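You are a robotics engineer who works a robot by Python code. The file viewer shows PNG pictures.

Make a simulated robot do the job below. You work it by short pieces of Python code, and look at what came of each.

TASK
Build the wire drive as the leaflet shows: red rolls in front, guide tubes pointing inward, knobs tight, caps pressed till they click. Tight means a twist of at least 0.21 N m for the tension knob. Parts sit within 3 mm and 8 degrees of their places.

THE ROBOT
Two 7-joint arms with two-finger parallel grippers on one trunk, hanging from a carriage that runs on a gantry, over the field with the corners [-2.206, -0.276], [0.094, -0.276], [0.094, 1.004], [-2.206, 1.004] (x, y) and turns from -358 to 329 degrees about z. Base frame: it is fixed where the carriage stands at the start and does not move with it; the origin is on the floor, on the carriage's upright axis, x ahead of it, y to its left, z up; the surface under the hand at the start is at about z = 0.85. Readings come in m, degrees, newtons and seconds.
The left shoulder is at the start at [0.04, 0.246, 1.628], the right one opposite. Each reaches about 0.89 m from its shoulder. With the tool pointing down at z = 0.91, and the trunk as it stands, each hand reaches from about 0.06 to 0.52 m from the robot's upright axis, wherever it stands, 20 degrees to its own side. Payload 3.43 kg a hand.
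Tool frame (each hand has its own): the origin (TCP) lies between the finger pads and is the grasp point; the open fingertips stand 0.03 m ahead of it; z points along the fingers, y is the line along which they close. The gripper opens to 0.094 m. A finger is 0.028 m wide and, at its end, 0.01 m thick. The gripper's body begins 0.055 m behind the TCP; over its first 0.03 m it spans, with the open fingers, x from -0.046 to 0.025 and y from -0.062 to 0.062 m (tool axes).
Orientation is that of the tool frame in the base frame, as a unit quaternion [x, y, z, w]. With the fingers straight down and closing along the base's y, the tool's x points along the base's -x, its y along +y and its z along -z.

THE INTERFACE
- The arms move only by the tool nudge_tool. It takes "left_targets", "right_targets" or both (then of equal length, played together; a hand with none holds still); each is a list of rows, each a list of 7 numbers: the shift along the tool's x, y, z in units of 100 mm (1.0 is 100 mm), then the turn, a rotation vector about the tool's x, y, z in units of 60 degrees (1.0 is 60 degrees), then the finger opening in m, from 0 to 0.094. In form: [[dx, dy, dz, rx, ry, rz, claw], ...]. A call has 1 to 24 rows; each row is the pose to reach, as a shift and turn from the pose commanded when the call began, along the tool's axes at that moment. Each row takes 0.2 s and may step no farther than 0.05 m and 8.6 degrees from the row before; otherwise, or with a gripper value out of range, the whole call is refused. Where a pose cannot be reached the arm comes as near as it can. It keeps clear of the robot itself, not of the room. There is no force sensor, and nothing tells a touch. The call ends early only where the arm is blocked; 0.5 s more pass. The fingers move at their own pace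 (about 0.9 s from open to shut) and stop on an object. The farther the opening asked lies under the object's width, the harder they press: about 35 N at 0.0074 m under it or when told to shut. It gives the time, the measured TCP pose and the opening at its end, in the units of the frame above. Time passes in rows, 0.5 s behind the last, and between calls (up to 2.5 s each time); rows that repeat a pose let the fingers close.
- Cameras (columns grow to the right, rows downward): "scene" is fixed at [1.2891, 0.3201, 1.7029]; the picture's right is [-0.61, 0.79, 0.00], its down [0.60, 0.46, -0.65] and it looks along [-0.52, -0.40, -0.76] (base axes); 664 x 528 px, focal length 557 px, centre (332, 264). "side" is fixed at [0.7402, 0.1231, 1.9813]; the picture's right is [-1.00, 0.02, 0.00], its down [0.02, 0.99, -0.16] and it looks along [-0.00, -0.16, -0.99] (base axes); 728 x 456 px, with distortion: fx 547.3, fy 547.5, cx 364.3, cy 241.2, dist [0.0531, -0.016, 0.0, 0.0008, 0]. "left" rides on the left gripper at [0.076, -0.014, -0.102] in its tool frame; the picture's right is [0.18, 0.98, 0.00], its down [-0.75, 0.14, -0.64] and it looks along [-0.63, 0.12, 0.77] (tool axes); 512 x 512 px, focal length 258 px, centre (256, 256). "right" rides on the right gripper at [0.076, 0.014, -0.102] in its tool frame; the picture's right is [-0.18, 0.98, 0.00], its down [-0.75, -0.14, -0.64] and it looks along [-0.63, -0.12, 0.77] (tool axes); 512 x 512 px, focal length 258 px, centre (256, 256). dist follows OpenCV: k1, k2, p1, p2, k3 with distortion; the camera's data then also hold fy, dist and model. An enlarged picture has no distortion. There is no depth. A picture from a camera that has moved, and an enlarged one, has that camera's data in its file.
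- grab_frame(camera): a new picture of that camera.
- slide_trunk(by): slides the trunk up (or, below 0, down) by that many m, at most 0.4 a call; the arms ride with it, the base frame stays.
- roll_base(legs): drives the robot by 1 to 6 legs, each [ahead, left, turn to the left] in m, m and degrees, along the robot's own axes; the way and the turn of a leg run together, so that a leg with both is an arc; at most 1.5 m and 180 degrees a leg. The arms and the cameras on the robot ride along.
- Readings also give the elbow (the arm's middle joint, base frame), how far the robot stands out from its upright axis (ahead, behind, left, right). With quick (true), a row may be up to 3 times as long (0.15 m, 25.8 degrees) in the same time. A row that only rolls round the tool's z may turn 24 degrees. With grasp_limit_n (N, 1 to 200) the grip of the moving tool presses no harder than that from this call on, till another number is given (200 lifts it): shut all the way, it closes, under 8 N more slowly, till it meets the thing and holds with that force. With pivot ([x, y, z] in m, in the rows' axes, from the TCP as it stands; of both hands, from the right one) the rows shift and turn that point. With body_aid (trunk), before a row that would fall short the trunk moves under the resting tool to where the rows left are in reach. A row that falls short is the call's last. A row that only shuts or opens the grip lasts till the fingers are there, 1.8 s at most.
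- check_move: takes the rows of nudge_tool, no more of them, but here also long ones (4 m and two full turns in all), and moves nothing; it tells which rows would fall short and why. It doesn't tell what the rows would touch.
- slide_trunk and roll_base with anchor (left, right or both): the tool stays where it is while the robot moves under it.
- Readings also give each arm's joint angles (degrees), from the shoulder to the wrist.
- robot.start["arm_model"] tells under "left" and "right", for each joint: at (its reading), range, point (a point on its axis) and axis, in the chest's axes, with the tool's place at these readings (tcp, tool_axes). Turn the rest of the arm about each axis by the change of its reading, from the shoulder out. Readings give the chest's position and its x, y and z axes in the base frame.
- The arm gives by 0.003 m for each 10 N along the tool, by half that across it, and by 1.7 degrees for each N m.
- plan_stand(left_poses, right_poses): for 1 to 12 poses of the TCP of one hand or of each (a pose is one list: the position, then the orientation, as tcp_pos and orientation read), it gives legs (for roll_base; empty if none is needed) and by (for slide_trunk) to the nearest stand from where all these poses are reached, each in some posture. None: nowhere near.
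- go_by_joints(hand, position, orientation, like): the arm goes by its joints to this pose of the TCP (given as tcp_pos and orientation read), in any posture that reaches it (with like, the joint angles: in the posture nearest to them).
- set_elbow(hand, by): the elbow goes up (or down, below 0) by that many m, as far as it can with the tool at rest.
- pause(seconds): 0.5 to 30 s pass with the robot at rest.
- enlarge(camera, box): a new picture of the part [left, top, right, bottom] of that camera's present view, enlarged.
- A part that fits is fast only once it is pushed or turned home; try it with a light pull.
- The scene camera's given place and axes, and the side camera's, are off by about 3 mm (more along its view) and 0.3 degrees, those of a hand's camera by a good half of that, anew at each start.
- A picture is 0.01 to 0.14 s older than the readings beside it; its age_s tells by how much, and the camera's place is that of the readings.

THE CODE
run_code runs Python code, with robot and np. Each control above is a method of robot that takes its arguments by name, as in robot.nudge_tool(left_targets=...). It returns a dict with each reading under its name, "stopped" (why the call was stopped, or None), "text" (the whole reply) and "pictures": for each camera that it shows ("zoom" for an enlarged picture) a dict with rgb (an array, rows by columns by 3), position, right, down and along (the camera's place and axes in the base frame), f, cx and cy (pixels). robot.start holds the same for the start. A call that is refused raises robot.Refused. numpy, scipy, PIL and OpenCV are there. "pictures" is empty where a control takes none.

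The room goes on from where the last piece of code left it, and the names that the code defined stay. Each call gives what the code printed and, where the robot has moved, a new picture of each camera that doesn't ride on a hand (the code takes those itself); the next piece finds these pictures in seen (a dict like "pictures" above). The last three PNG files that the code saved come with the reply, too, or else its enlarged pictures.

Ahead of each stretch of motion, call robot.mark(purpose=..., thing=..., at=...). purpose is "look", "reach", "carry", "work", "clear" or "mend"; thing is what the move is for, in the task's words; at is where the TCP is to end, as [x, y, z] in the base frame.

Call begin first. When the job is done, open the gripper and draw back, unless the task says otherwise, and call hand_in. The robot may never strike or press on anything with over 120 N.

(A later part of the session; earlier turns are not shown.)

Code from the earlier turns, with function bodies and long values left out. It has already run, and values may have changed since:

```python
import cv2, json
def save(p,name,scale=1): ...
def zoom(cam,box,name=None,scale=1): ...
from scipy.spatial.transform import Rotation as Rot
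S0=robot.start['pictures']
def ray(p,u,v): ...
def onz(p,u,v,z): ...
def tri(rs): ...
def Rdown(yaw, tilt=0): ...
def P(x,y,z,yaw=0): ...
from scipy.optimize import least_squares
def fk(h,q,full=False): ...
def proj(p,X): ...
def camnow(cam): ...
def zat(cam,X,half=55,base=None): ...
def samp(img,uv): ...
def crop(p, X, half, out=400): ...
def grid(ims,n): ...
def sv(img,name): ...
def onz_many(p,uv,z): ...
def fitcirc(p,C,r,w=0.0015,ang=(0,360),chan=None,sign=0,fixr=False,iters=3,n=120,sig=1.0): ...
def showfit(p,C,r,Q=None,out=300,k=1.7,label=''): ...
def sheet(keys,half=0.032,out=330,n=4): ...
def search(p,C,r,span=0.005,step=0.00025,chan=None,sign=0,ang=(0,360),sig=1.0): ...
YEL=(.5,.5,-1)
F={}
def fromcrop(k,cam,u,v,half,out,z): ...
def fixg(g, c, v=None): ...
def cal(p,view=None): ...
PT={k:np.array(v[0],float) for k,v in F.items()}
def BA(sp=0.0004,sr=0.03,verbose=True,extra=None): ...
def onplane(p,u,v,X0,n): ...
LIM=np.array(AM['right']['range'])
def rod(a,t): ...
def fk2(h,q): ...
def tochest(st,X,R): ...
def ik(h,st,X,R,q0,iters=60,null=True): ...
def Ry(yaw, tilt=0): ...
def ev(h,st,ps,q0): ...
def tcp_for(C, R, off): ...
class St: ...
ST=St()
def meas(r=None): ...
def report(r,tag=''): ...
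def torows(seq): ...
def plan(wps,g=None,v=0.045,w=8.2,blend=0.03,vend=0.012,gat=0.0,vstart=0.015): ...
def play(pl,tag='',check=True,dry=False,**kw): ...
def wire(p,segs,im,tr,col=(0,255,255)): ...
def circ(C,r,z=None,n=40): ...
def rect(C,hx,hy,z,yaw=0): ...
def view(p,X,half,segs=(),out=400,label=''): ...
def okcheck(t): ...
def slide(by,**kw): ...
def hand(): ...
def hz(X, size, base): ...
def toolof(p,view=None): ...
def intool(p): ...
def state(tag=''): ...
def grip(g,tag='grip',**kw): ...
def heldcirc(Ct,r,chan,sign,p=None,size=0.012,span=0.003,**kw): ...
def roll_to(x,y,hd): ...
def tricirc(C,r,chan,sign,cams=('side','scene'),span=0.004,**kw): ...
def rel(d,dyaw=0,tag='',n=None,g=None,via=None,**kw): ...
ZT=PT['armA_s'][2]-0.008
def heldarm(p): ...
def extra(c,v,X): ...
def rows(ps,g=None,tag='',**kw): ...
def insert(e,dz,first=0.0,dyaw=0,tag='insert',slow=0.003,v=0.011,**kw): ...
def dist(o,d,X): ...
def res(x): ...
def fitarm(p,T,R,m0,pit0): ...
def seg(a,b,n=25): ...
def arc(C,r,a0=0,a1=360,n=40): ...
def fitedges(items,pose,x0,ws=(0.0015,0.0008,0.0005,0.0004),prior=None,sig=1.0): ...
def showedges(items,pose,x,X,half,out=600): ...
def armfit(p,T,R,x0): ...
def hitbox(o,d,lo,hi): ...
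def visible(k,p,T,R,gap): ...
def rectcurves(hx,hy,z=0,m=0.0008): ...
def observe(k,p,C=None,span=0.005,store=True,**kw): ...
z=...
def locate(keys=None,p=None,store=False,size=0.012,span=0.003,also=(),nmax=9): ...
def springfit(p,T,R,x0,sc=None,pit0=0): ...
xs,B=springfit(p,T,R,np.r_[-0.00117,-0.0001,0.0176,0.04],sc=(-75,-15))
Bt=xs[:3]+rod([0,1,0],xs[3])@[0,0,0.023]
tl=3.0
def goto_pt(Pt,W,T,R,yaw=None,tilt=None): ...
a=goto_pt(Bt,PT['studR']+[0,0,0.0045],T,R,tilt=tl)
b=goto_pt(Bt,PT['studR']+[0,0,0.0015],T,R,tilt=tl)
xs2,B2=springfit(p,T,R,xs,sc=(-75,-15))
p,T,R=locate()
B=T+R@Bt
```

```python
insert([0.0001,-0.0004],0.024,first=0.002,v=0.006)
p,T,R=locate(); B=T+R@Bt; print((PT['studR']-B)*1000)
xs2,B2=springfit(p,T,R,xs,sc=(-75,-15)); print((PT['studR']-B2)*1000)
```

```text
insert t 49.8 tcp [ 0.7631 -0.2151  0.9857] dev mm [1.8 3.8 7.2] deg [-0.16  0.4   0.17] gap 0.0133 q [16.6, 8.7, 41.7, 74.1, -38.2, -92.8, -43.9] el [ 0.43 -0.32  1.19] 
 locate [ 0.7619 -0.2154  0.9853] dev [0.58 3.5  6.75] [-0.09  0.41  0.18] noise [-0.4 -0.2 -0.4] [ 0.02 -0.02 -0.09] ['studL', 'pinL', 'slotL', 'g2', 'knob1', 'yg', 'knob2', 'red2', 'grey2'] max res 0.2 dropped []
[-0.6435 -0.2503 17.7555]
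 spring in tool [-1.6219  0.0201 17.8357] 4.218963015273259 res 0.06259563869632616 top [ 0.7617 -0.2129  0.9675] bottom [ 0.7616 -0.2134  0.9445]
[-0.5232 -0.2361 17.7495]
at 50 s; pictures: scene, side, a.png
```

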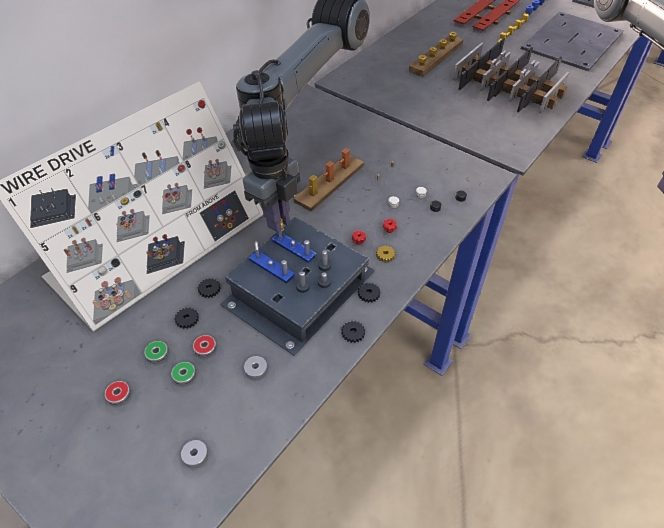

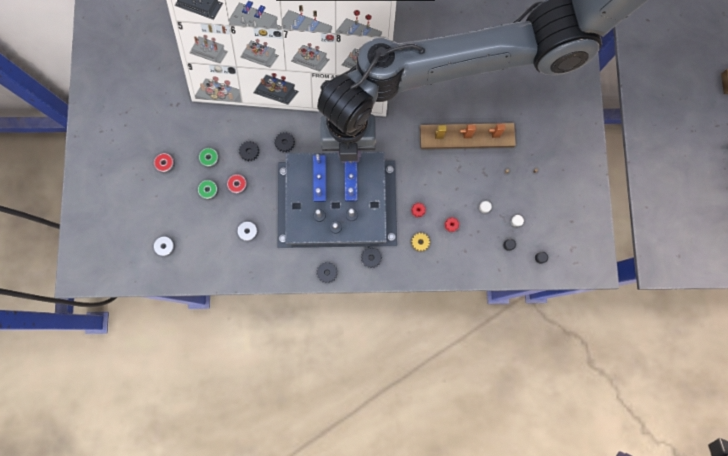

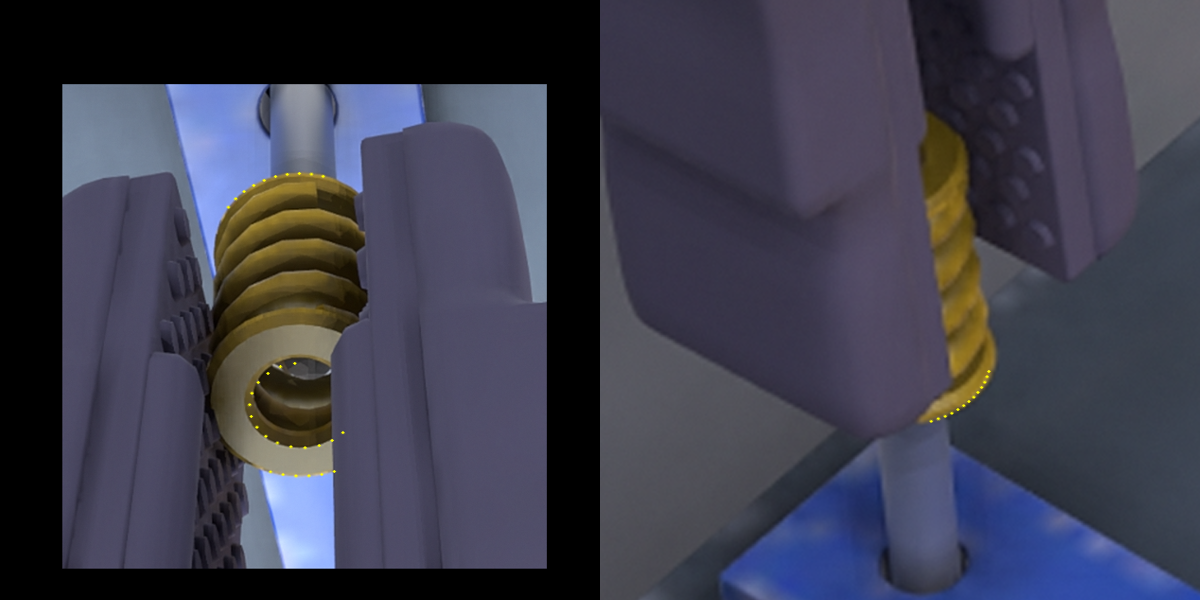

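```python
rows([(-0.0007,-0.0003,0.001),(-0.0014,-0.0006,0.0018),(-0.002,-0.0009,0.0023)],tag='sweep')
p,T,R=locate(); B=T+R@Bt; print((PT['studR']-B)*1000)
xs2,B2=springfit(p,T,R,xs,sc=(-75,-15)); print((PT['studR']-B2)*1000)
```

```text
sweep t 50.5 tcp [ 0.7628 -0.2152  0.9857] dev mm [3.5 4.6 4.9] deg [-0.    0.08  0.16] gap 0.0133 q [16.1, 8.5, 41.7, 74.8, -38.3, -92.5, -43.8] el [ 0.43 -0.33  1.18] 
 locate [ 0.7616 -0.2156  0.9853] dev [2.3  4.22 4.45] [ 0.05 -0.04  0.14] noise [-0.5  0.3  0.1] [-0.09 -0.01 -0.08] ['studL', 'pinL', 'g2', 'knob1', 'yg', 'knob2', 'red2', 'grey2'] max res 0.07 dropped [('slotL', np.float64(0.2))]
[-0.6812 -0.1679 17.7511]
 spring in tool [-1.6364  0.0203 17.8325] 4.269047773170635 res 0.061936692775833205 top [ 0.7616 -0.213   0.9675] bottom [ 0.7616 -0.2135  0.9446]
[-0.5607 -0.1479 17.7418]
at 51 s; pictures: scene, side, a.png
```

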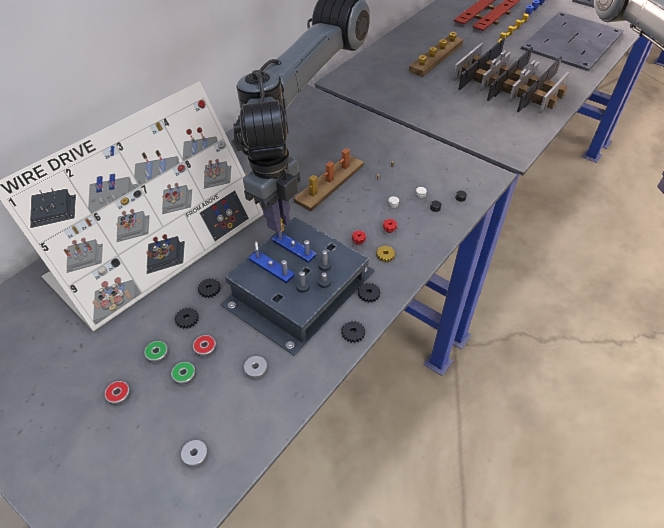

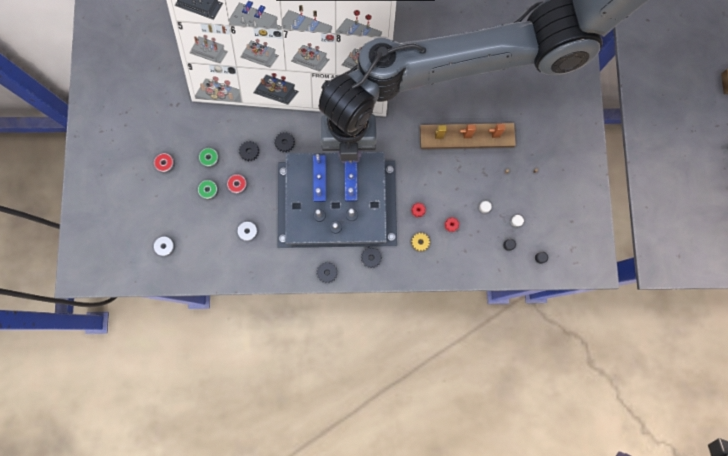

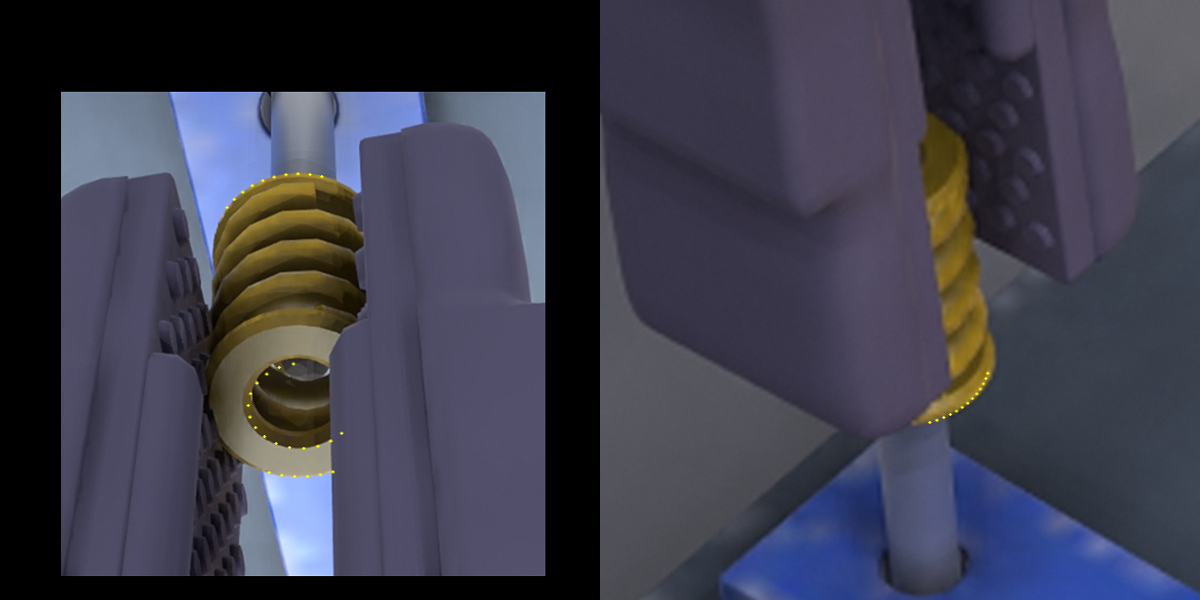

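```python
rows([(-0.0005,0,0.0004),(-0.0009,0,0.0008),(-0.0013,0,0.0011)],tag='sweep')
p,T,R=locate(); B=T+R@Bt; print((PT['studR']-B)*1000)
xs2,B2=springfit(p,T,R,xs,sc=(-75,-15)); print((PT['studR']-B2)*1000)
```

```text
sweep t 51.2 tcp [ 0.7603 -0.2169  0.9831] dev mm [2.3 2.9 1.2] deg [ 0.16 -0.25  0.07] gap 0.0133 q [15.8, 8.3, 41.7, 75.2, -38.3, -92.3, -43.8] el [ 0.43 -0.32  1.19] 
 locate [ 0.7602 -0.2161  0.9845] dev [2.22 3.76 2.55] [ 0.07 -0.19  0.1 ] noise [-1.6 -0.6 -0.2] [ 0.06 -0.06 -0.  ] ['studL', 'pinL', 'slotL', 'g2', 'knob1', 'yg', 'knob2', 'red2', 'grey2'] max res 0.19 dropped []
[ 0.5899  0.2824 18.5502]
 spring in tool [-1.6406 -0.0203 17.8362] 4.270312345514519 res 0.05698941892447246 top [ 0.7603 -0.2135  0.9667] bottom [ 0.7604 -0.214   0.9437]
[ 0.6698  0.2984 18.5444]
at 51 s; pictures: scene, side, a.png
```

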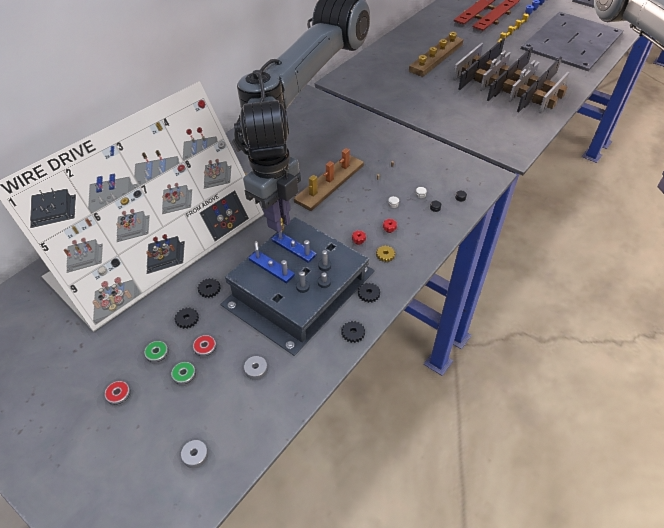

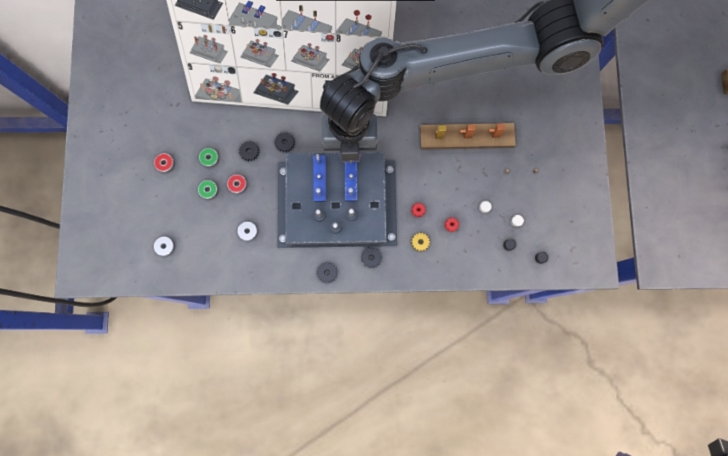

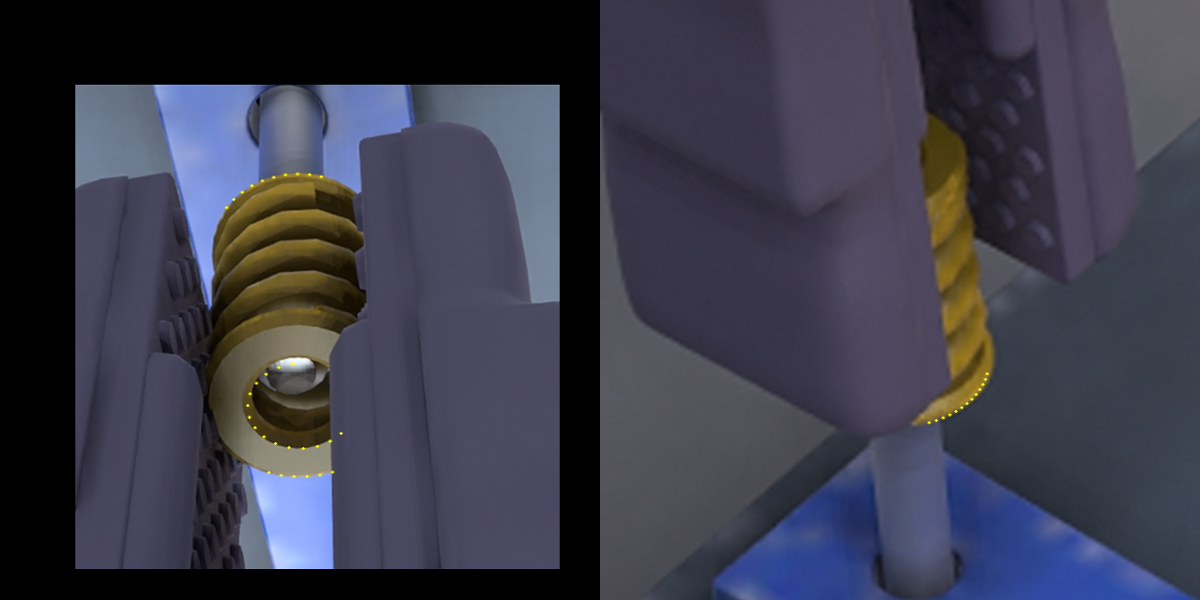

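```python
rows([(0.0008,0.0002,-0.003),(0.0018,0.0006,-0.008),(0.0021,0.0007,-0.014),(0.0021,0.0007,-0.019),(0.0021,0.0007,-0.0228)],tag='seat')
p,T,R=locate(); B=T+R@Bt; print(B,(PT['studR']-B)*1000)
xs2,B2=springfit(p,T,R,xs,sc=(-75,-15))
st=(0.0824,-0.2412,50.3,1.497)
for yaw,tl in((0,15),(-15,15),(15,15),(0,20)):
    R_=Ry(yaw,tl); X=PT['sp2']-R_@[0,0,0.0176]
    q,e,m,el=ik('right',st,X,R_,ST.r['right_joint angles']); print(yaw,tl,X,q.round(0),round(e,4),el.round(2))
    X=PT['studL']+[0,0,0.032]-R_@[0,0,0.0176]
    q,e,m,el=ik('right',st,X,R_,ST.r['right_joint angles']); print('   put',q.round(0),round(e,4),el.round(2))
```

```text
seat t 52.6 tcp [ 0.761  -0.2152  0.9611] dev mm [0.9 3.9 2. ] deg [-0.08  0.16  0.09] gap 0.0133 q [15.1, 10.3, 39.0, 70.7, -36.7, -88.1, -43.1] el [ 0.43 -0.34  1.19] 
 locate [ 0.7607 -0.2157  0.9618] dev [0.58 3.42 2.67] [-0.1   0.09  0.06] noise [-1.   0.1 -0.3] [ 0.03 -0.04 -0.01] ['studL', 'pinL', 'g2', 'knob1', 'knob2', 'grey2'] max res 0.04 dropped []
[ 0.7607 -0.2137  0.9211] [ 0.3263  0.0443 41.2343]
 spring in tool [-1.2448  0.1453 18.0205] 2.870232184577778 res 0.03966550558920576 top [ 0.7605 -0.2136  0.9439] bottom [ 0.7605 -0.2135  0.9209]
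0 15 [ 0.6263 -0.4432  0.8908] [-23.   0.  50.  95. -33. -59.  37.] 0.0 [ 0.24 -0.47  1.18]
   put [ 14.  12.  26.  78.  10. -82.  12.] 0.0 [ 0.43 -0.34  1.19]
-15 15 [ 0.6264 -0.442   0.8908] [-23.  -1.  47.  96. -23. -63.  45.] 0.0 [ 0.24 -0.47  1.18]
   put [ 16.  14.  19.  75.  23. -83.  20.] 0.0 [ 0.44 -0.34  1.19]
15 15 [ 0.6264 -0.4443  0.8908] [-22.   0.  55.  93. -42. -57.  26.] 0.0 [ 0.25 -0.47  1.18]
   put [ 15.  10.  32.  79.  -3. -82.   4.] 0.0 [ 0.43 -0.33  1.18]
0 20 [ 0.6248 -0.4432  0.8903] [-29.   1.  44.  97. -26. -53.  38.] 0.0 [ 0.23 -0.5   1.19]
   put [ 11.  12.  24.  81.  12. -78.  14.] 0.0 [ 0.42 -0.35  1.18]
at 53 s; pictures: scene, side, a.png
```

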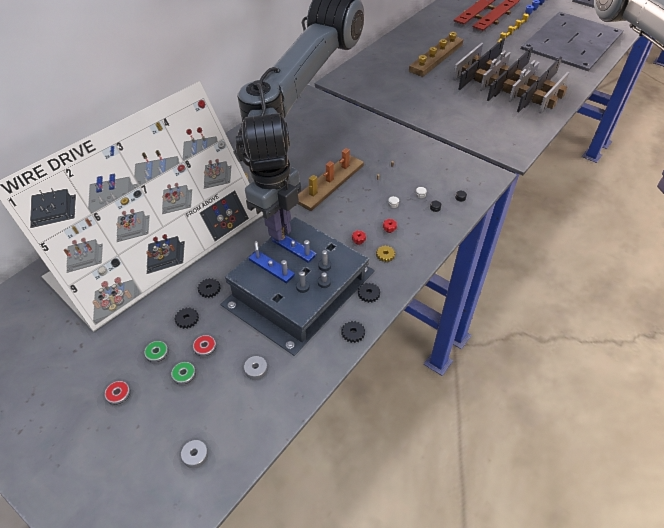

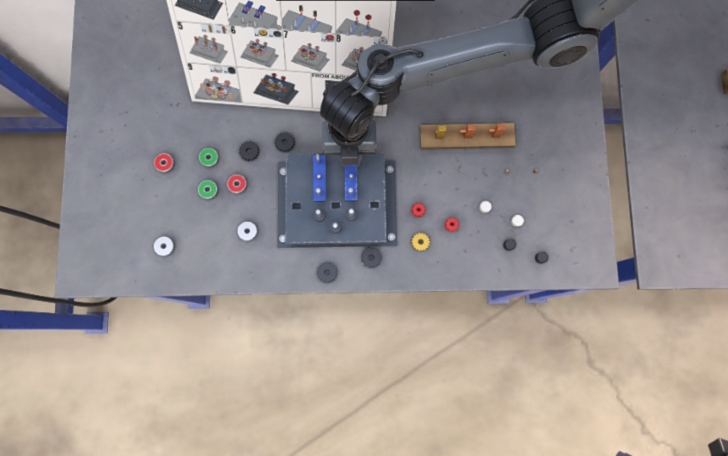

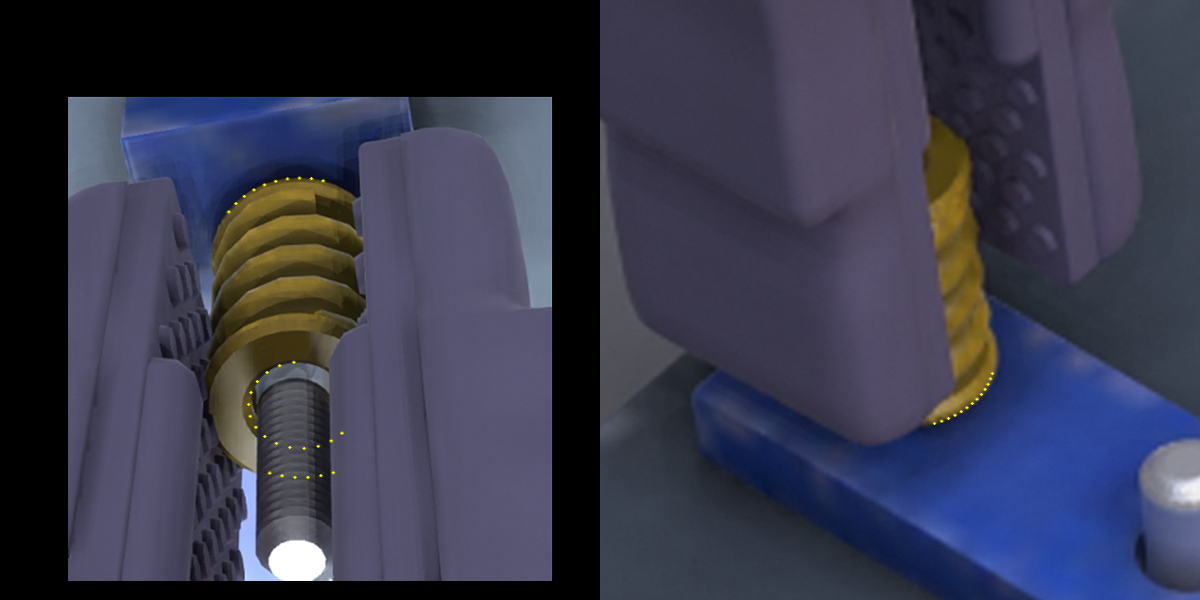

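```python
robot.mark(purpose='clear',thing='first spring',at=[0.761,-0.215,1.005])
grip(0.030)
ST.X=ST.X+[0.0003,0.0036,0.0026]
R_=Ry(0,15); Xg=PT['sp2']-R_@[0,0,0.0176]; Xh=Xg+[-0.004,0,0.03]
robot.mark(purpose='reach',thing='second spring',at=list(Xg))
play(plan([(ST.X[0],ST.X[1],1.015,90,3),(0.64,-0.28,1.0,45,10),(0.605,-0.42,0.97,3,15),(*Xh,0,15)],blend=[0.02,0.05,0.03]),'over sp2')
p=hand(); save(p,'a.png',1.3)
F['sp2']=[PT['sp2'],0.0041,None,0]
z=hz(PT['sp2'],0.02,p); zd=zat('side',PT['sp2'],half=45); sv(view(cal(z),PT['sp2'],0.02,[circ(PT['sp2'],0.0041),circ(PT['sp2'],0.0073),circ(PT['sp2'],0.0073,ZT+0.0008)],600),'b.png')
```

```text
grip t 53.3 tcp [ 0.7609 -0.2151  0.961 ] dev mm [0.8 4.  1.9] deg [-0.08  0.16  0.09] gap 0.03 q [15.1, 10.3, 39.0, 70.7, -36.7, -88.1, -43.1] el [ 0.43 -0.33  1.19] 
over sp2 t 58.5 tcp [ 0.6356 -0.3094  0.9933] dev mm [ 13.3 133.8  72.5] deg [-1.21  4.21 36.88] gap 0.03 q [-13.4, 81.3, -29.3, 109.9, -40.5, -25.9, 112.7] el [ 0.56 -0.57  1.43] STOPPED stopped in row 10 (right hand): the arm was blocked; the commanded pose is now the measured one
time: 58.5
left_tcp_pos: [0.2967, 0.3665, 1.0661]
left_orientation: [-0.425, 0.905, 0.0, 0.0]
left_finger_gap: 0.0943
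left_joint angles: [31.0, -1.5, -0.5, 69.2, -5.4, -100.3, 6.5]
left_elbow: [0.0557, 0.0941, 1.2234]
right_tcp_pos: [0.6356, -0.3094, 0.9933]
right_orientation: [-0.315, 0.945, 0.031, 0.088]
right_finger_gap: 0.03
right_joint angles: [-13.4, 81.3, -29.3, 109.9, -40.5, -25.9, 112.7]
right_elbow: [0.5605, -0.5708, 1.4264]
right joints allow a turn about the tool's z of: [60.0, -280.0]
trunk travel left (down, up): [-0.651, 0.13]
robot x, y, heading: [0.0824, -0.2412, 50.3]
stands out: [0.648, 0.094, 0.305, 0.65]
chest position: [0.0838, -0.2401, 1.4983]
chest axes: [[0.6384, 0.7697, 0.0003], [-0.7697, 0.6384, 0.0004], [0.0001, -0.0005, 1.0]]
stopped in row 10 (right hand): the arm was blocked; the commanded pose is now the measured one
Traceback (most recent call last):
  File "code69", line 7, in <module>
    play(plan([(ST.X[0],ST.X[1],1.015,90,3),(0.64,-0.28,1.0,45,10),(0.605,-0.42,0.97,3,15),(*Xh,0,15)],blend=[0.02,0.05,0.03]),'over sp2')
    ~~~~^^^^^^^^^^^^^^^^^^^^^^^^^^^^^^^^^^^^^^^^^^^^^^^^^^^^^^^^^^^^^^^^^^^^^^^^^^^^^^^^^^^^^^^^^^^^^^^^^^^^^^^^^^^^^^^^^^^^^^^^^^^^^^^^^^
  File "code22", line 53, in play
    if r['stopped']: print(r['text']); raise RuntimeError('stopped')
                                       ^^^^^^^^^^^^^^^^^^^^^^^^^^^^^
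RuntimeError: stopped
at 58 s; pictures: scene, side
```

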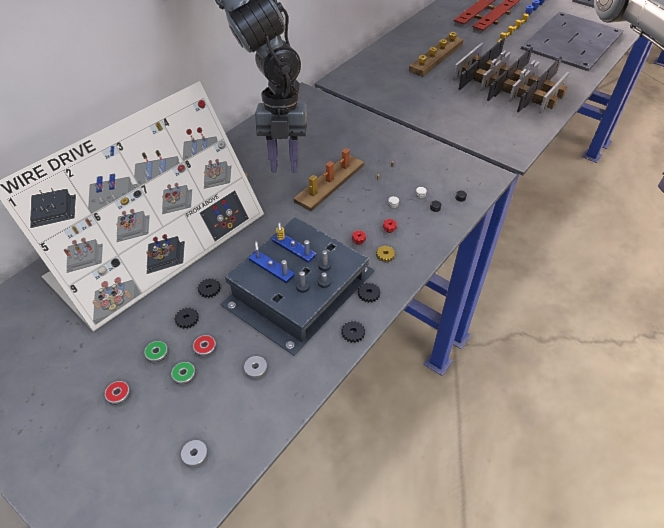

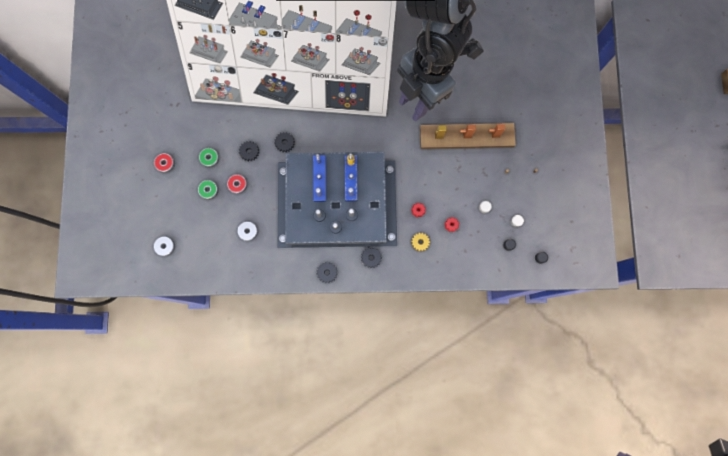

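```python
r=ST.r; X,Rr=meas(r); p,T,R=state()
print('table back corner',onz(cal(dict(S0['scene'],cam='scene')),303,83,ZT),onz(cal(dict(S0['scene'],cam='scene')),0,283,ZT))
d=np.abs(seen['side']['rgb'].astype(int)-S0['side']['rgb']).sum(2); sv(np.clip(d,0,255).astype(np.uint8),'a.png')
save(p,'b.png',1.4); zoom('scene',[150,0,400,200],'c.png',1.5)
print(R, Rot.from_matrix(R).as_euler('ZYX',degrees=True))
```

```text
cam-tool [ 0.6361 -0.3094  0.9935] dev [ 13.8 133.8  72.7] [-1.1   4.28 36.78]
table back corner [ 0.2215 -0.6083  0.8506] [ 1.1439 -0.6168  0.8506]
[[-0.7876 -0.5988  0.1451]
 [-0.5877  0.8009  0.115 ]
 [-0.185   0.0053 -0.9827]] [-143.2719   10.6631  179.6912]
at 58 s; pictures: a.png, b.png, c.png
```

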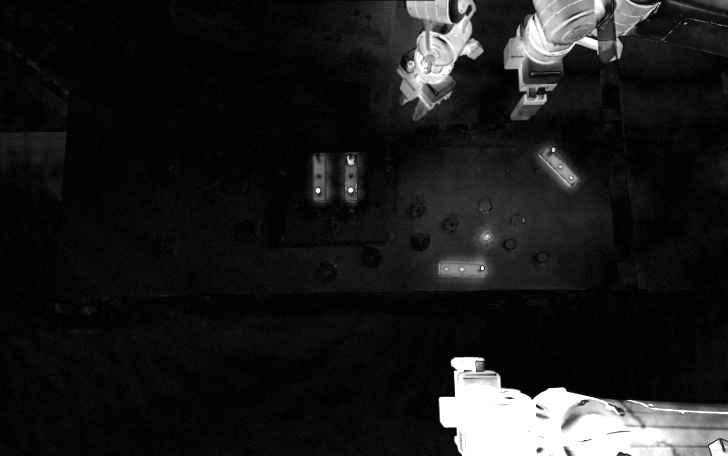

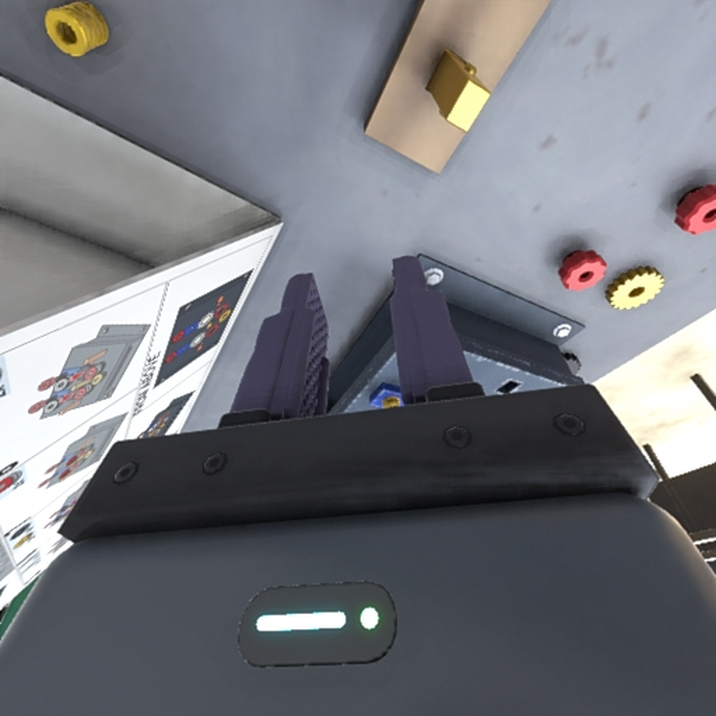

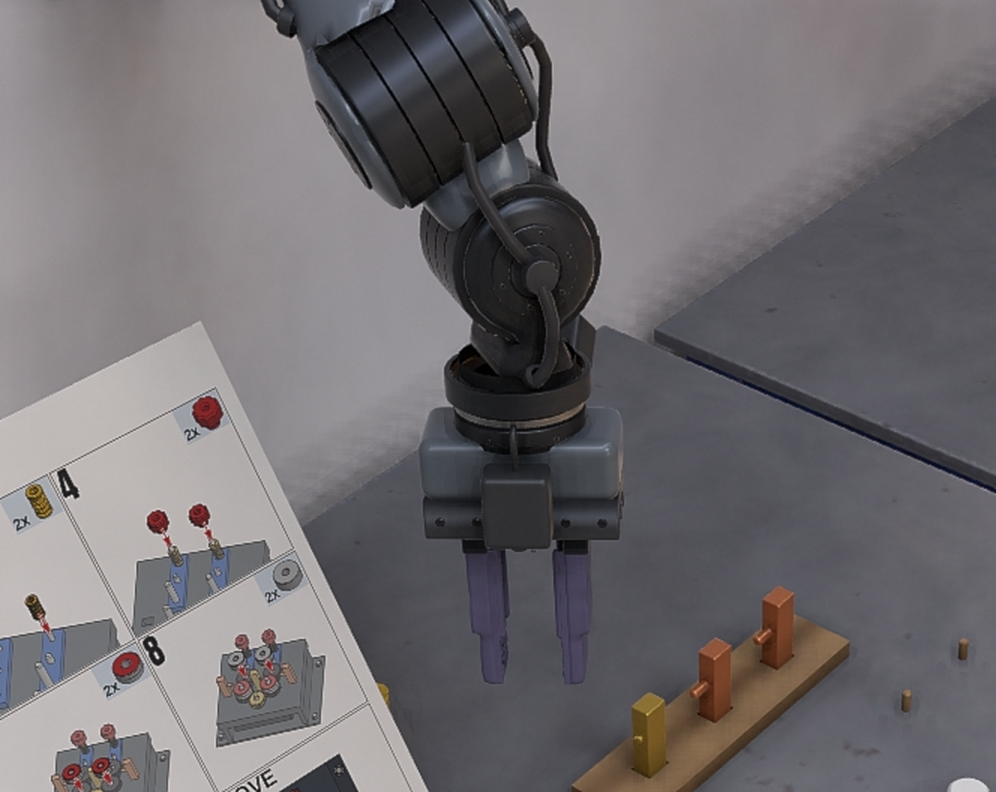

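```python
def stand():
    x,y,h=ST.r['robot x, y, heading']; return (x,y,h,ST.r['chest position'][2])
def sim(pl,q0=None,st=None,verbose=True):
    q=np.array(q0 if q0 is not None else ST.r['right_joint angles'],float); st=st or stand(); out=[]; prev=None
    for p_,g in pl:
        q,e,m,el=ik('right',st,p_[:3],Ry(p_[3],p_[4]),q,iters=15,null=False)
        zone=(q[5]<-95) and abs(q[6]+5)<48
        out.append((q.copy(),e,m,el,zone))
        if verbose: print(p_.round(3),q.round(0),round(e,4),el.round(2),'ZONE' if zone else '')
    return out
sv_=(ST.X.copy(),ST.yaw,ST.tilt)
ST.X=np.array([0.7604,-0.2155,0.9617]);ST.yaw=90;ST.tilt=3
pl=plan([(ST.X[0],ST.X[1],1.015,90,3),(0.64,-0.28,1.0,45,10),(0.605,-0.42,0.97,3,15),(*Xh,0,15)],blend=[0.02,0.05,0.03])
o=sim(pl,[15.1,10.3,39.0,70.7,-36.7,-88.1,-43.1])
ST.X=T.copy(); ST.yaw=36.73; ST.tilt=10.66; ST.R=Ry(ST.yaw,ST.tilt)
c=robot.check_move(right_targets=[[0,0,0,0,0,0,0.03]]); print({k:v for k,v in c.items() if k!='pictures'})
```

```text
[ 0.76  -0.216  0.985 90.     3.   ] [ 16.   8.  42.  75. -38. -93. -44.] 0.0 [ 0.43 -0.32  1.19] 
[ 0.75  -0.221  1.013 86.143  3.6  ] [ 17.   4.  46.  82. -39. -99. -43.] 0.0 [ 0.41 -0.31  1.18] ZONE
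[ 0.73  -0.232  1.011 78.542  4.782] [ 14.   1.  48.  88. -37. -99. -39.] 0.0 [ 0.38 -0.31  1.17] ZONE
[ 0.709 -0.243  1.009 70.941  5.965] [ 11.  -3.  50.  94. -35. -98. -35.] 0.0 [ 0.36 -0.31  1.17] ZONE
[ 0.689 -0.254  1.006 63.34   7.147] [  8.  -6.  52.  99. -33. -97. -31.] 0.0 [ 0.33 -0.31  1.16] ZONE
[ 0.67  -0.265  1.003 55.737  8.314] [  5. -10.  52. 104. -31. -95. -27.] 0.0 [ 0.3  -0.31  1.16] ZONE
[ 0.653 -0.28   1.    48.125  9.423] [  2. -12.  54. 107. -29. -93. -24.] 0.0 [ 0.28 -0.31  1.16] 
[ 0.64  -0.299  0.996 40.504 10.468] [ -1. -15.  55. 110. -27. -90. -20.] 0.0 [ 0.26 -0.32  1.16] 
[ 0.63  -0.321  0.991 32.874 11.44 ] [ -3. -17.  57. 112. -24. -88. -17.] 0.0 [ 0.24 -0.32  1.17] 
[ 0.624 -0.346  0.986 25.236 12.353] [ -4. -18.  60. 113. -22. -85. -15.] 0.0 [ 0.23 -0.32  1.17] 
[ 0.617 -0.371  0.98  17.598 13.262] [ -5. -20.  63. 114. -20. -82. -12.] 0.0 [ 0.22 -0.32  1.17] 
[ 0.611 -0.397  0.975  9.959 14.17 ] [ -5. -21.  66. 114. -17. -80. -10.] 0.0 [ 0.22 -0.32  1.17] 
[ 0.61  -0.424  0.958  2.973 14.91 ] [ -5. -20.  69. 111. -15. -76.  -8.] 0.0 [ 0.22 -0.33  1.17] 
[ 0.617 -0.436  0.935  0.87  15.   ] [ -5. -18.  69. 106. -14. -73.  -7.] 0.0 [ 0.23 -0.33  1.17] 
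[ 0.622 -0.443  0.921  0.    15.   ] [ -5. -16.  69. 102. -13. -71.  -7.] 0.0 [ 0.23 -0.34  1.17] 
{'stopped': None, 'text': 'every row is in reach', 'every row is in reach': ''}
at 58 s; pictures: scene, side
```

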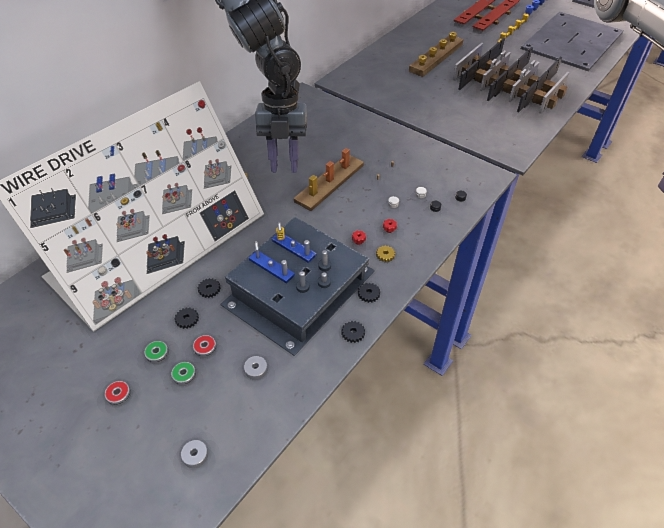

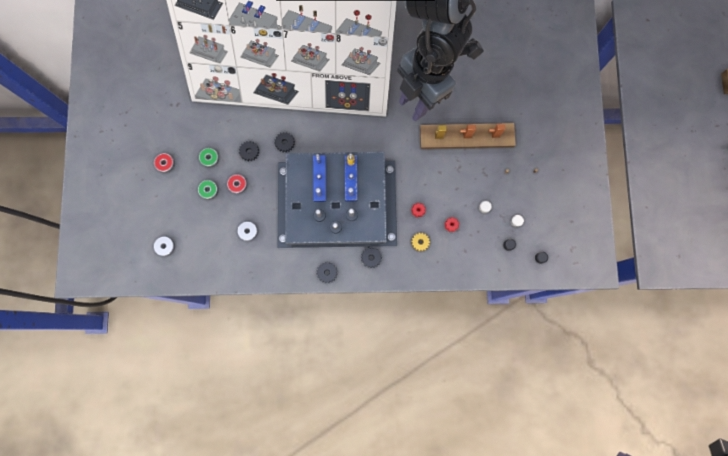

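```python
def swivel(P_):
    S=P_[1];E=P_[3];W=P_[5]; a=(W-S)/np.linalg.norm(W-S); dn=np.array([0,0,-1.]); u=dn-a*(a@dn);u/=np.linalg.norm(u); v=np.cross(a,u); e=E-S
    return -np.degrees(np.arctan2(e@v,e@u))*-1
def iks(st,X,R,psi,q0):
    Xc,Rc=tochest(st,X,R)
    def f(q):
        T,Rt,P_,A_=fk2('right',q); d=(swivel(P_)-psi+180)%360-180
        return np.r_[(Xc-T)*1000,np.degrees(cv2.Rodrigues(Rc@Rt.T)[0].ravel())*3,d]
    o=least_squares(f,q0,method='lm',max_nfev=200); q=(o.x+180)%360-180
    el=rod([0,0,1],np.radians(st[2]))@fk2('right',q)[2][3]+[st[0],st[1],st[3]]
    return q,np.linalg.norm(o.fun),el
qn=np.array(ST.r['right_joint angles']); print(swivel(fk2('right',qn)[2]), swivel(fk2('right',[15.1,10.3,39.0,70.7,-36.7,-88.1,-43.1])[2]))
psn=swivel(fk2('right',qn)[2]); sg=np.sign(psn)
def scan(st,X,R,name,psis=(120,100,80,60,45,30)):
    q=qn.copy(); print(name)
    for ps in psis:
        q,e,el=iks(st,X,R,sg*ps,q); print('   ',ps,q.round(0),round(e,1),'margin',round(np.minimum(q-LIM[:,0],LIM[:,1]-q).min()),el.round(2))
st=(0.09,-0.09,50.3,1.497)
scan(st,T,R,'now')
scan(st,Xg,Ry(0,15),'sp2'); scan(st,PT['studL']+[0,0,0.049],Ry(0,15),'putL')
scan(st,[.76,-.214,.985],Ry(90),'knobR'); scan(st,[.46,-.29,.925],Ry(0),'guide3'); scan(st,[.871,-.126,.97],Ry(90),'slotL'); scan(st,[.555,-.09,.89],Ry(90),'knob2')
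```

```text
-117.4376665200386 -2.2231592129884428
now
    120 [-76.  62.  34. 108. -38. -18.  87.] 0.0 margin -10 [ 0.46 -0.51  1.44]
    100 [-60.  48.  35. 107. -53. -25.  77.] 0.0 margin 6 [ 0.4  -0.52  1.37]
    80 [-47.  35.  41. 105. -67. -34.  68.] 0.0 margin 17 [ 0.35 -0.49  1.3 ]
    60 [-35.  24.  50. 103. -80. -44.  60.] 0.0 margin 4 [ 0.33 -0.44  1.24]
    45 [-26.  17.  58. 101. -90. -53.  55.] 0.0 margin -6 [ 0.32 -0.39  1.2 ]
    30 [ -16.   11.   67.   99. -100.  -62.   52.] 0.0 margin -16 [ 0.33 -0.34  1.18]
sp2
    120 [ 119.  134. -160.   86.  -25.  -18.   93.] 0.0 margin -13 [ 0.38 -0.52  1.36]
    100 [ 119.  134. -160.   86.  -25.  -18.   93.] 20.0 margin -13 [ 0.38 -0.52  1.36]
    80 [ 119.  134. -160.   86.  -25.  -18.   93.] 40.0 margin -13 [ 0.38 -0.52  1.36]
    60 [ 119.  134. -160.   86.  -25.  -18.   93.] 60.0 margin -13 [ 0.38 -0.52  1.36]
    45 [ 119.  134. -160.   86.  -25.  -18.   93.] 75.0 margin -13 [ 0.38 -0.52  1.36]
    30 [ 119.  134. -160.   86.  -25.  -18.   93.] 90.0 margin -13 [ 0.38 -0.52  1.36]
putL
    120 [ 29.  80. -62.  80. -46. -14. 135.] 0.0 margin 37 [ 0.59 -0.38  1.43]
    100 [ 29.  80. -62.  80. -46. -14. 135.] 20.0 margin 37 [ 0.59 -0.38  1.43]
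    80 [ 29.  80. -62.  80. -46. -14. 135.] 40.0 margin 37 [ 0.59 -0.38  1.43]
    60 [ -5.  45.  23.  75. -69. -51.  98.] 0.0 margin 15 [ 0.5  -0.37  1.27]
    45 [ -2.  37.  33.  75. -69. -61.  87.] 0.0 margin 15 [ 0.48 -0.34  1.24]
    30 [  2.  28.  42.  76. -65. -71.  73.] 0.0 margin 19 [ 0.46 -0.31  1.21]
knobR
    120 [ 24.  77. -57.  79. -57.  -6.  46.] 0.0 margin 27 [ 0.59 -0.38  1.41]
    100 [ -0.  67. -15.  75. -69. -19.  35.] 0.0 margin 15 [ 0.56 -0.39  1.35]
    80 [ -3.  55.   6.  72. -79. -34.  26.] 0.0 margin 5 [ 0.53 -0.38  1.3 ]
    60 [ -1.  43.  22.  69. -87. -50.  18.] 0.0 margin -3 [ 0.51 -0.35  1.26]
    45 [  3.  36.  33.  67. -92. -62.  13.] 0.0 margin -8 [ 0.49 -0.32  1.23]
    30 [  8.  29.  44.  65. -96. -75.   7.] 0.0 margin -12 [ 0.49 -0.29  1.22]
guide3
    120 [-63.  49.   8. 116. -38. -39. 119.] 0.0 margin 3 [ 0.39 -0.52  1.37]
    100 [-59.  32.  18. 115. -48. -45. 107.] 0.0 margin 7 [ 0.31 -0.51  1.33]
    80 [-53.  16.  29. 114. -58. -51.  96.] 0.0 margin 13 [ 0.24 -0.47  1.28]
    60 [-45.   2.  40. 113. -66. -59.  83.] 0.0 margin 18 [ 0.19 -0.41  1.24]
    45 [-38.  -8.  50. 113. -70. -65.  72.] 0.0 margin 14 [ 0.16 -0.35  1.22]
    30 [-30. -17.  61. 113. -70. -71.  59.] 0.0 margin 6 [ 0.15 -0.28  1.2 ]
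slotL
    120 [ 46.  43. -18.  14. -62. -41.  -9.] 0.0 margin 12 [ 0.61 -0.2   1.34]
    100 [ 43.  42. -10.  18. -61. -46. -11.] 0.0 margin 16 [ 0.6  -0.21  1.33]
    80 [ 39.  41.  -1.  22. -59. -53. -15.] 0.0 margin 20 [ 0.6  -0.22  1.32]
    60 [ 35.  39.  10.  27. -56. -61. -21.] 0.0 margin 25 [ 0.58 -0.22  1.3 ]
    45 [ 32.  36.  19.  31. -52. -67. -27.] 0.0 margin 29 [ 0.57 -0.22  1.29]
    30 [ 29.  33.  27.  37. -45. -74. -36.] 0.0 margin 35 [ 0.56 -0.22  1.27]
knob2
    120 [  46.   61. -101.   97.  -41.  -25.   77.] 0.0 margin 43 [ 0.61 -0.29  1.36]
    100 [ 16.  59. -59.  95. -52. -33.  64.] 0.0 margin 32 [ 0.56 -0.34  1.31]
    80 [ -3.  49. -29.  94. -60. -43.  52.] 0.0 margin 24 [ 0.5  -0.36  1.26]
    60 [-11.  36.  -8.  93. -66. -54.  39.] 0.0 margin 18 [ 0.44 -0.36  1.22]
    45 [-14.  25.   4.  92. -68. -62.  28.] 0.0 margin 16 [ 0.39 -0.34  1.19]
    30 [-15.  15.  15.  93. -66. -70.  14.] 0.0 margin 18 [ 0.34 -0.32  1.17]
at 58 s; pictures: none, as the robot has not moved
```

```python
def trace(st,X,R,q0,step=4,n=90,every=3,stop=None):
    q,e,m,el=ik('right',st,X,R,q0,iters=40,null=False); out=[]; prev=None
    for i in range(n):
        Tc,Rt,P_,A_=fk2('right',q); J=np.r_[np.cross(A_,Tc-P_).T,A_.T]; v=np.linalg.svd(J)[2][-1]
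        if prev is None: v=v*np.sign(v[1])*(-1 if step>0 else 1)
        elif v@prev<0: v=-v
        prev=v; m=np.minimum(q-LIM[:,0],LIM[:,1]-q).min()
        if i%every==0: print('   ',q.round(0),'sw',round(swivel(P_)),'m',round(m),el.round(2),round(e,4))
        if m<0.5 and i>0: print('    limit',q.round(0)); break
        q,e,m,el=ik('right',st,X,R,q+abs(step)*v,iters=10,null=False)
print('here'); trace(stand(),T,R,qn,step=6,every=4)
st=(0.088,-0.15,47,1.497)
print('anchored'); trace(st,T,R,qn,step=6,every=4)
print('sp2'); trace(st,Xh,Ry(0,15),[-45,45,30,90,-50,-30,90],step=6,every=3)
```

```text
here
    [-13.  81. -29. 110. -41. -26. 113.] sw -117 m 34 [ 0.56 -0.57  1.43] 0.0
    [-25.  75. -11. 109. -47. -28. 108.] sw -109 m 35 [ 0.54 -0.59  1.4 ] 0.0
    [-29.  63.   3. 108. -57. -34. 101.] sw -94 m 27 [ 0.5  -0.6   1.35] 0.0
    [-27.  48.  14. 106. -68. -41.  92.] sw -76 m 16 [ 0.45 -0.59  1.29] 0.0
    [-23.  35.  23. 105. -78. -50.  84.] sw -58 m 6 [ 0.4  -0.56  1.24] 0.0
    limit [-19.  27.  29. 104. -84. -56.  80.]
anchored
    [-25.  94. -33. 111. -23. -17. 110.] sw -139 m 33 [ 0.56 -0.5   1.49] 0.0
    [ -7.  93. -49. 111. -24. -18. 109.] sw -138 m 33 [ 0.56 -0.51  1.49] 0.0
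    [ 10.  92. -65. 111. -25. -18. 109.] sw -137 m 33 [ 0.55 -0.51  1.48] 0.0
    [ 27.  92. -82. 110. -26. -18. 108.] sw -136 m 34 [ 0.55 -0.51  1.48] 0.0
    [ 44.  92. -99. 110. -27. -18. 108.] sw -135 m 34 [ 0.55 -0.51  1.48] 0.0
    [  62.   92. -116.  110.  -27.  -18.  107.] sw -134 m 31 [ 0.55 -0.52  1.48] 0.0
    [  79.   93. -132.  110.  -28.  -19.  107.] sw -133 m 15 [ 0.55 -0.52  1.48] 0.0
    [  95.   94. -147.  110.  -29.  -19.  106.] sw -131 m 0 [ 0.54 -0.52  1.47] 0.0001
    limit [  95.   94. -147.  110.  -29.  -19.  106.]
sp2
    [-51.  37.  28.  96. -39. -34.  87.] sw -93 m 15 [ 0.32 -0.57  1.31] 0.0
    [-46.  28.  36.  95. -44. -39.  77.] sw -79 m 20 [ 0.29 -0.55  1.27] 0.0
    [-39.  19.  43.  95. -49. -45.  67.] sw -65 m 27 [ 0.27 -0.51  1.24] 0.0
    [-33.  11.  51.  94. -51. -51.  56.] sw -51 m 33 [ 0.25 -0.47  1.21] 0.0
    [-26.   5.  59.  94. -52. -57.  45.] sw -38 m 28 [ 0.25 -0.42  1.19] 0.0
    [-19.  -1.  67.  95. -50. -62.  33.] sw -26 m 22 [ 0.25 -0.38  1.17] 0.0
    [-12.  -5.  74.  95. -45. -66.  19.] sw -15 m 18 [ 0.25 -0.33  1.16] 0.0
    [ -6.  -8.  79.  96. -38. -70.   6.] sw -6 m 15 [ 0.26 -0.3   1.16] 0.0
    [ -1. -11.  83.  97. -29. -72.  -8.] sw 1 m 12 [ 0.27 -0.27  1.16] 0.0
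    [  3. -12.  86.  98. -18. -73. -21.] sw 7 m 11 [ 0.28 -0.24  1.16] 0.0
    [  7. -13.  88.  98.  -7. -74. -35.] sw 13 m 10 [ 0.29 -0.22  1.16] 0.0
    [ 11. -13.  89.  98.   4. -74. -48.] sw 18 m 10 [ 0.31 -0.21  1.17] 0.0
    [ 15. -13.  91.  98.  15. -73. -61.] sw 24 m 10 [ 0.32 -0.19  1.17] 0.0
    [ 20. -12.  94.  97.  26. -72. -75.] sw 30 m 11 [ 0.34 -0.18  1.18] 0.0
    [ 25. -10.  97.  96.  36. -70. -88.] sw 37 m 13 [ 0.37 -0.17  1.19] 0.0
    [  30.   -7.  103.   96.   44.  -67. -102.] sw 45 m 16 [ 0.4  -0.16  1.2 ] 0.0
    [  37.   -3.  109.   95.   49.  -63. -115.] sw 55 m 20 [ 0.44 -0.15  1.22] 0.0
    [  44.    2.  117.   94.   52.  -58. -127.] sw 67 m 25 [ 0.48 -0.15  1.24] 0.0
    [  51.    8.  125.   94.   52.  -52. -139.] sw 80 m 22 [ 0.52 -0.16  1.28] 0.0
    [  58.   15.  133.   95.   49.  -46. -150.] sw 94 m 14 [ 0.55 -0.17  1.31] 0.0
    [  65.   23.  141.   95.   46.  -41. -160.] sw 108 m 6 [ 0.59 -0.2   1.35] 0.0
    [  70.   31.  147.   96.   41.  -36. -168.] sw 119 m 0 [ 0.61 -0.23  1.38] 0.0028
    limit [  70.   31.  147.   96.   41.  -36. -168.]
at 58 s; pictures: none, as the robot has not moved
```

```python
x0,y0,h0,zs0=stand(); sv_=(ST.X.copy(),ST.yaw,ST.tilt)
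for st in((0.088,-0.15,47,zs0),(0.088,-0.11,45,zs0)):
    print(st)
    ST.X=rod([0,0,1],np.radians(st[2]-h0))@(sv_[0]-[x0,y0,0])+[st[0],st[1],0]; ST.yaw=sv_[1]+st[2]-h0
    o=sim(plan([(0.605,-0.42,0.97,3,15),(*Xh,0,15)],blend=0.03),qn,st)
    trace(st,Xh,Ry(0,15),o[-1][0],step=6,every=4,n=45)
ST.X,ST.yaw,ST.tilt=sv_[0].copy(),sv_[1],sv_[2]
```

```text
(0.088, -0.15, 47, 1.4983)
[ 0.633 -0.272  0.99  29.415 11.233] [-18.  85. -30. 111. -34. -25. 117.] 0.0 [ 0.55 -0.51  1.45] 
[ 0.626 -0.31   0.985 22.663 12.196] [-25.  91. -33. 112. -23. -24. 123.] 0.0 [ 0.56 -0.51  1.48] 
[ 0.618 -0.351  0.98  15.362 13.237] [-29.  96. -39. 112. -12. -24. 129.] 0.0 [ 0.56 -0.5   1.5 ] 
[ 0.61  -0.392  0.974  8.062 14.278] [-32.  98. -44. 111.  -3. -24. 135.] 0.0 [ 0.56 -0.5   1.51] 
[ 0.61  -0.424  0.957  2.634 14.938] [-34.  96. -47. 107.   1. -24. 137.] 0.0 [ 0.56 -0.5   1.5 ] 
[ 0.617 -0.437  0.935  0.861 15.   ] [-33.  91. -45. 102.  -1. -22. 136.] 0.0 [ 0.55 -0.51  1.47] 
[ 0.622 -0.443  0.921  0.    15.   ] [-33.  88. -45.  98.  -2. -21. 135.] 0.0 [ 0.54 -0.52  1.46] 
    [-33.  88. -45.  98.  -2. -21. 135.] sw -161 m 33 [ 0.54 -0.52  1.46] 0.0
    [-49.  87. -27.  98.  -3. -21. 134.] sw -159 m 17 [ 0.54 -0.52  1.46] 0.0
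    [-63.  83.  -9.  98.  -6. -21. 130.] sw -154 m 3 [ 0.52 -0.54  1.45] 0.0
    limit [-66.  81.  -5.  98.  -8. -21. 128.]
(0.088, -0.11, 45, 1.4983)
[ 0.629 -0.254  0.99  27.737 11.224] [-18.  86. -30. 111. -34. -25. 116.] 0.0 [ 0.54 -0.48  1.45] 
[ 0.623 -0.295  0.985 21.547 12.169] [-25.  92. -34. 111. -21. -23. 122.] 0.0 [ 0.55 -0.48  1.48] 
[ 0.617 -0.339  0.98  15.011 13.167] [-30.  97. -40. 111. -10. -22. 127.] 0.0 [ 0.55 -0.47  1.5 ] 
[ 0.61  -0.383  0.975  8.474 14.164] [-33.  99. -46. 109.  -1. -21. 132.] 0.0 [ 0.55 -0.47  1.51] 
[ 0.609 -0.421  0.96   2.98  14.908] [-34.  97. -49. 105.   4. -20. 135.] 0.0 [ 0.55 -0.48  1.5 ] 
[ 0.617 -0.436  0.936  0.939 15.   ] [-34.  92. -47.  99.   2. -18. 134.] 0.0 [ 0.54 -0.49  1.48] 
[ 0.622 -0.443  0.921  0.    15.   ] [-33.  89. -46.  95.   1. -16. 133.] 0.0 [ 0.53 -0.49  1.46] 
    [-33.  89. -46.  95.   1. -16. 133.] sw -164 m 33 [ 0.53 -0.49  1.46] 0.0
    [-50.  88. -29.  95.  -0. -16. 132.] sw -163 m 16 [ 0.53 -0.5   1.46] 0.0
    [-65.  86. -11.  95.  -2. -16. 130.] sw -160 m 1 [ 0.52 -0.51  1.46] 0.0
    limit [-66.  85. -10.  95.  -3. -16. 129.]
at 58 s; pictures: none, as the robot has not moved
```

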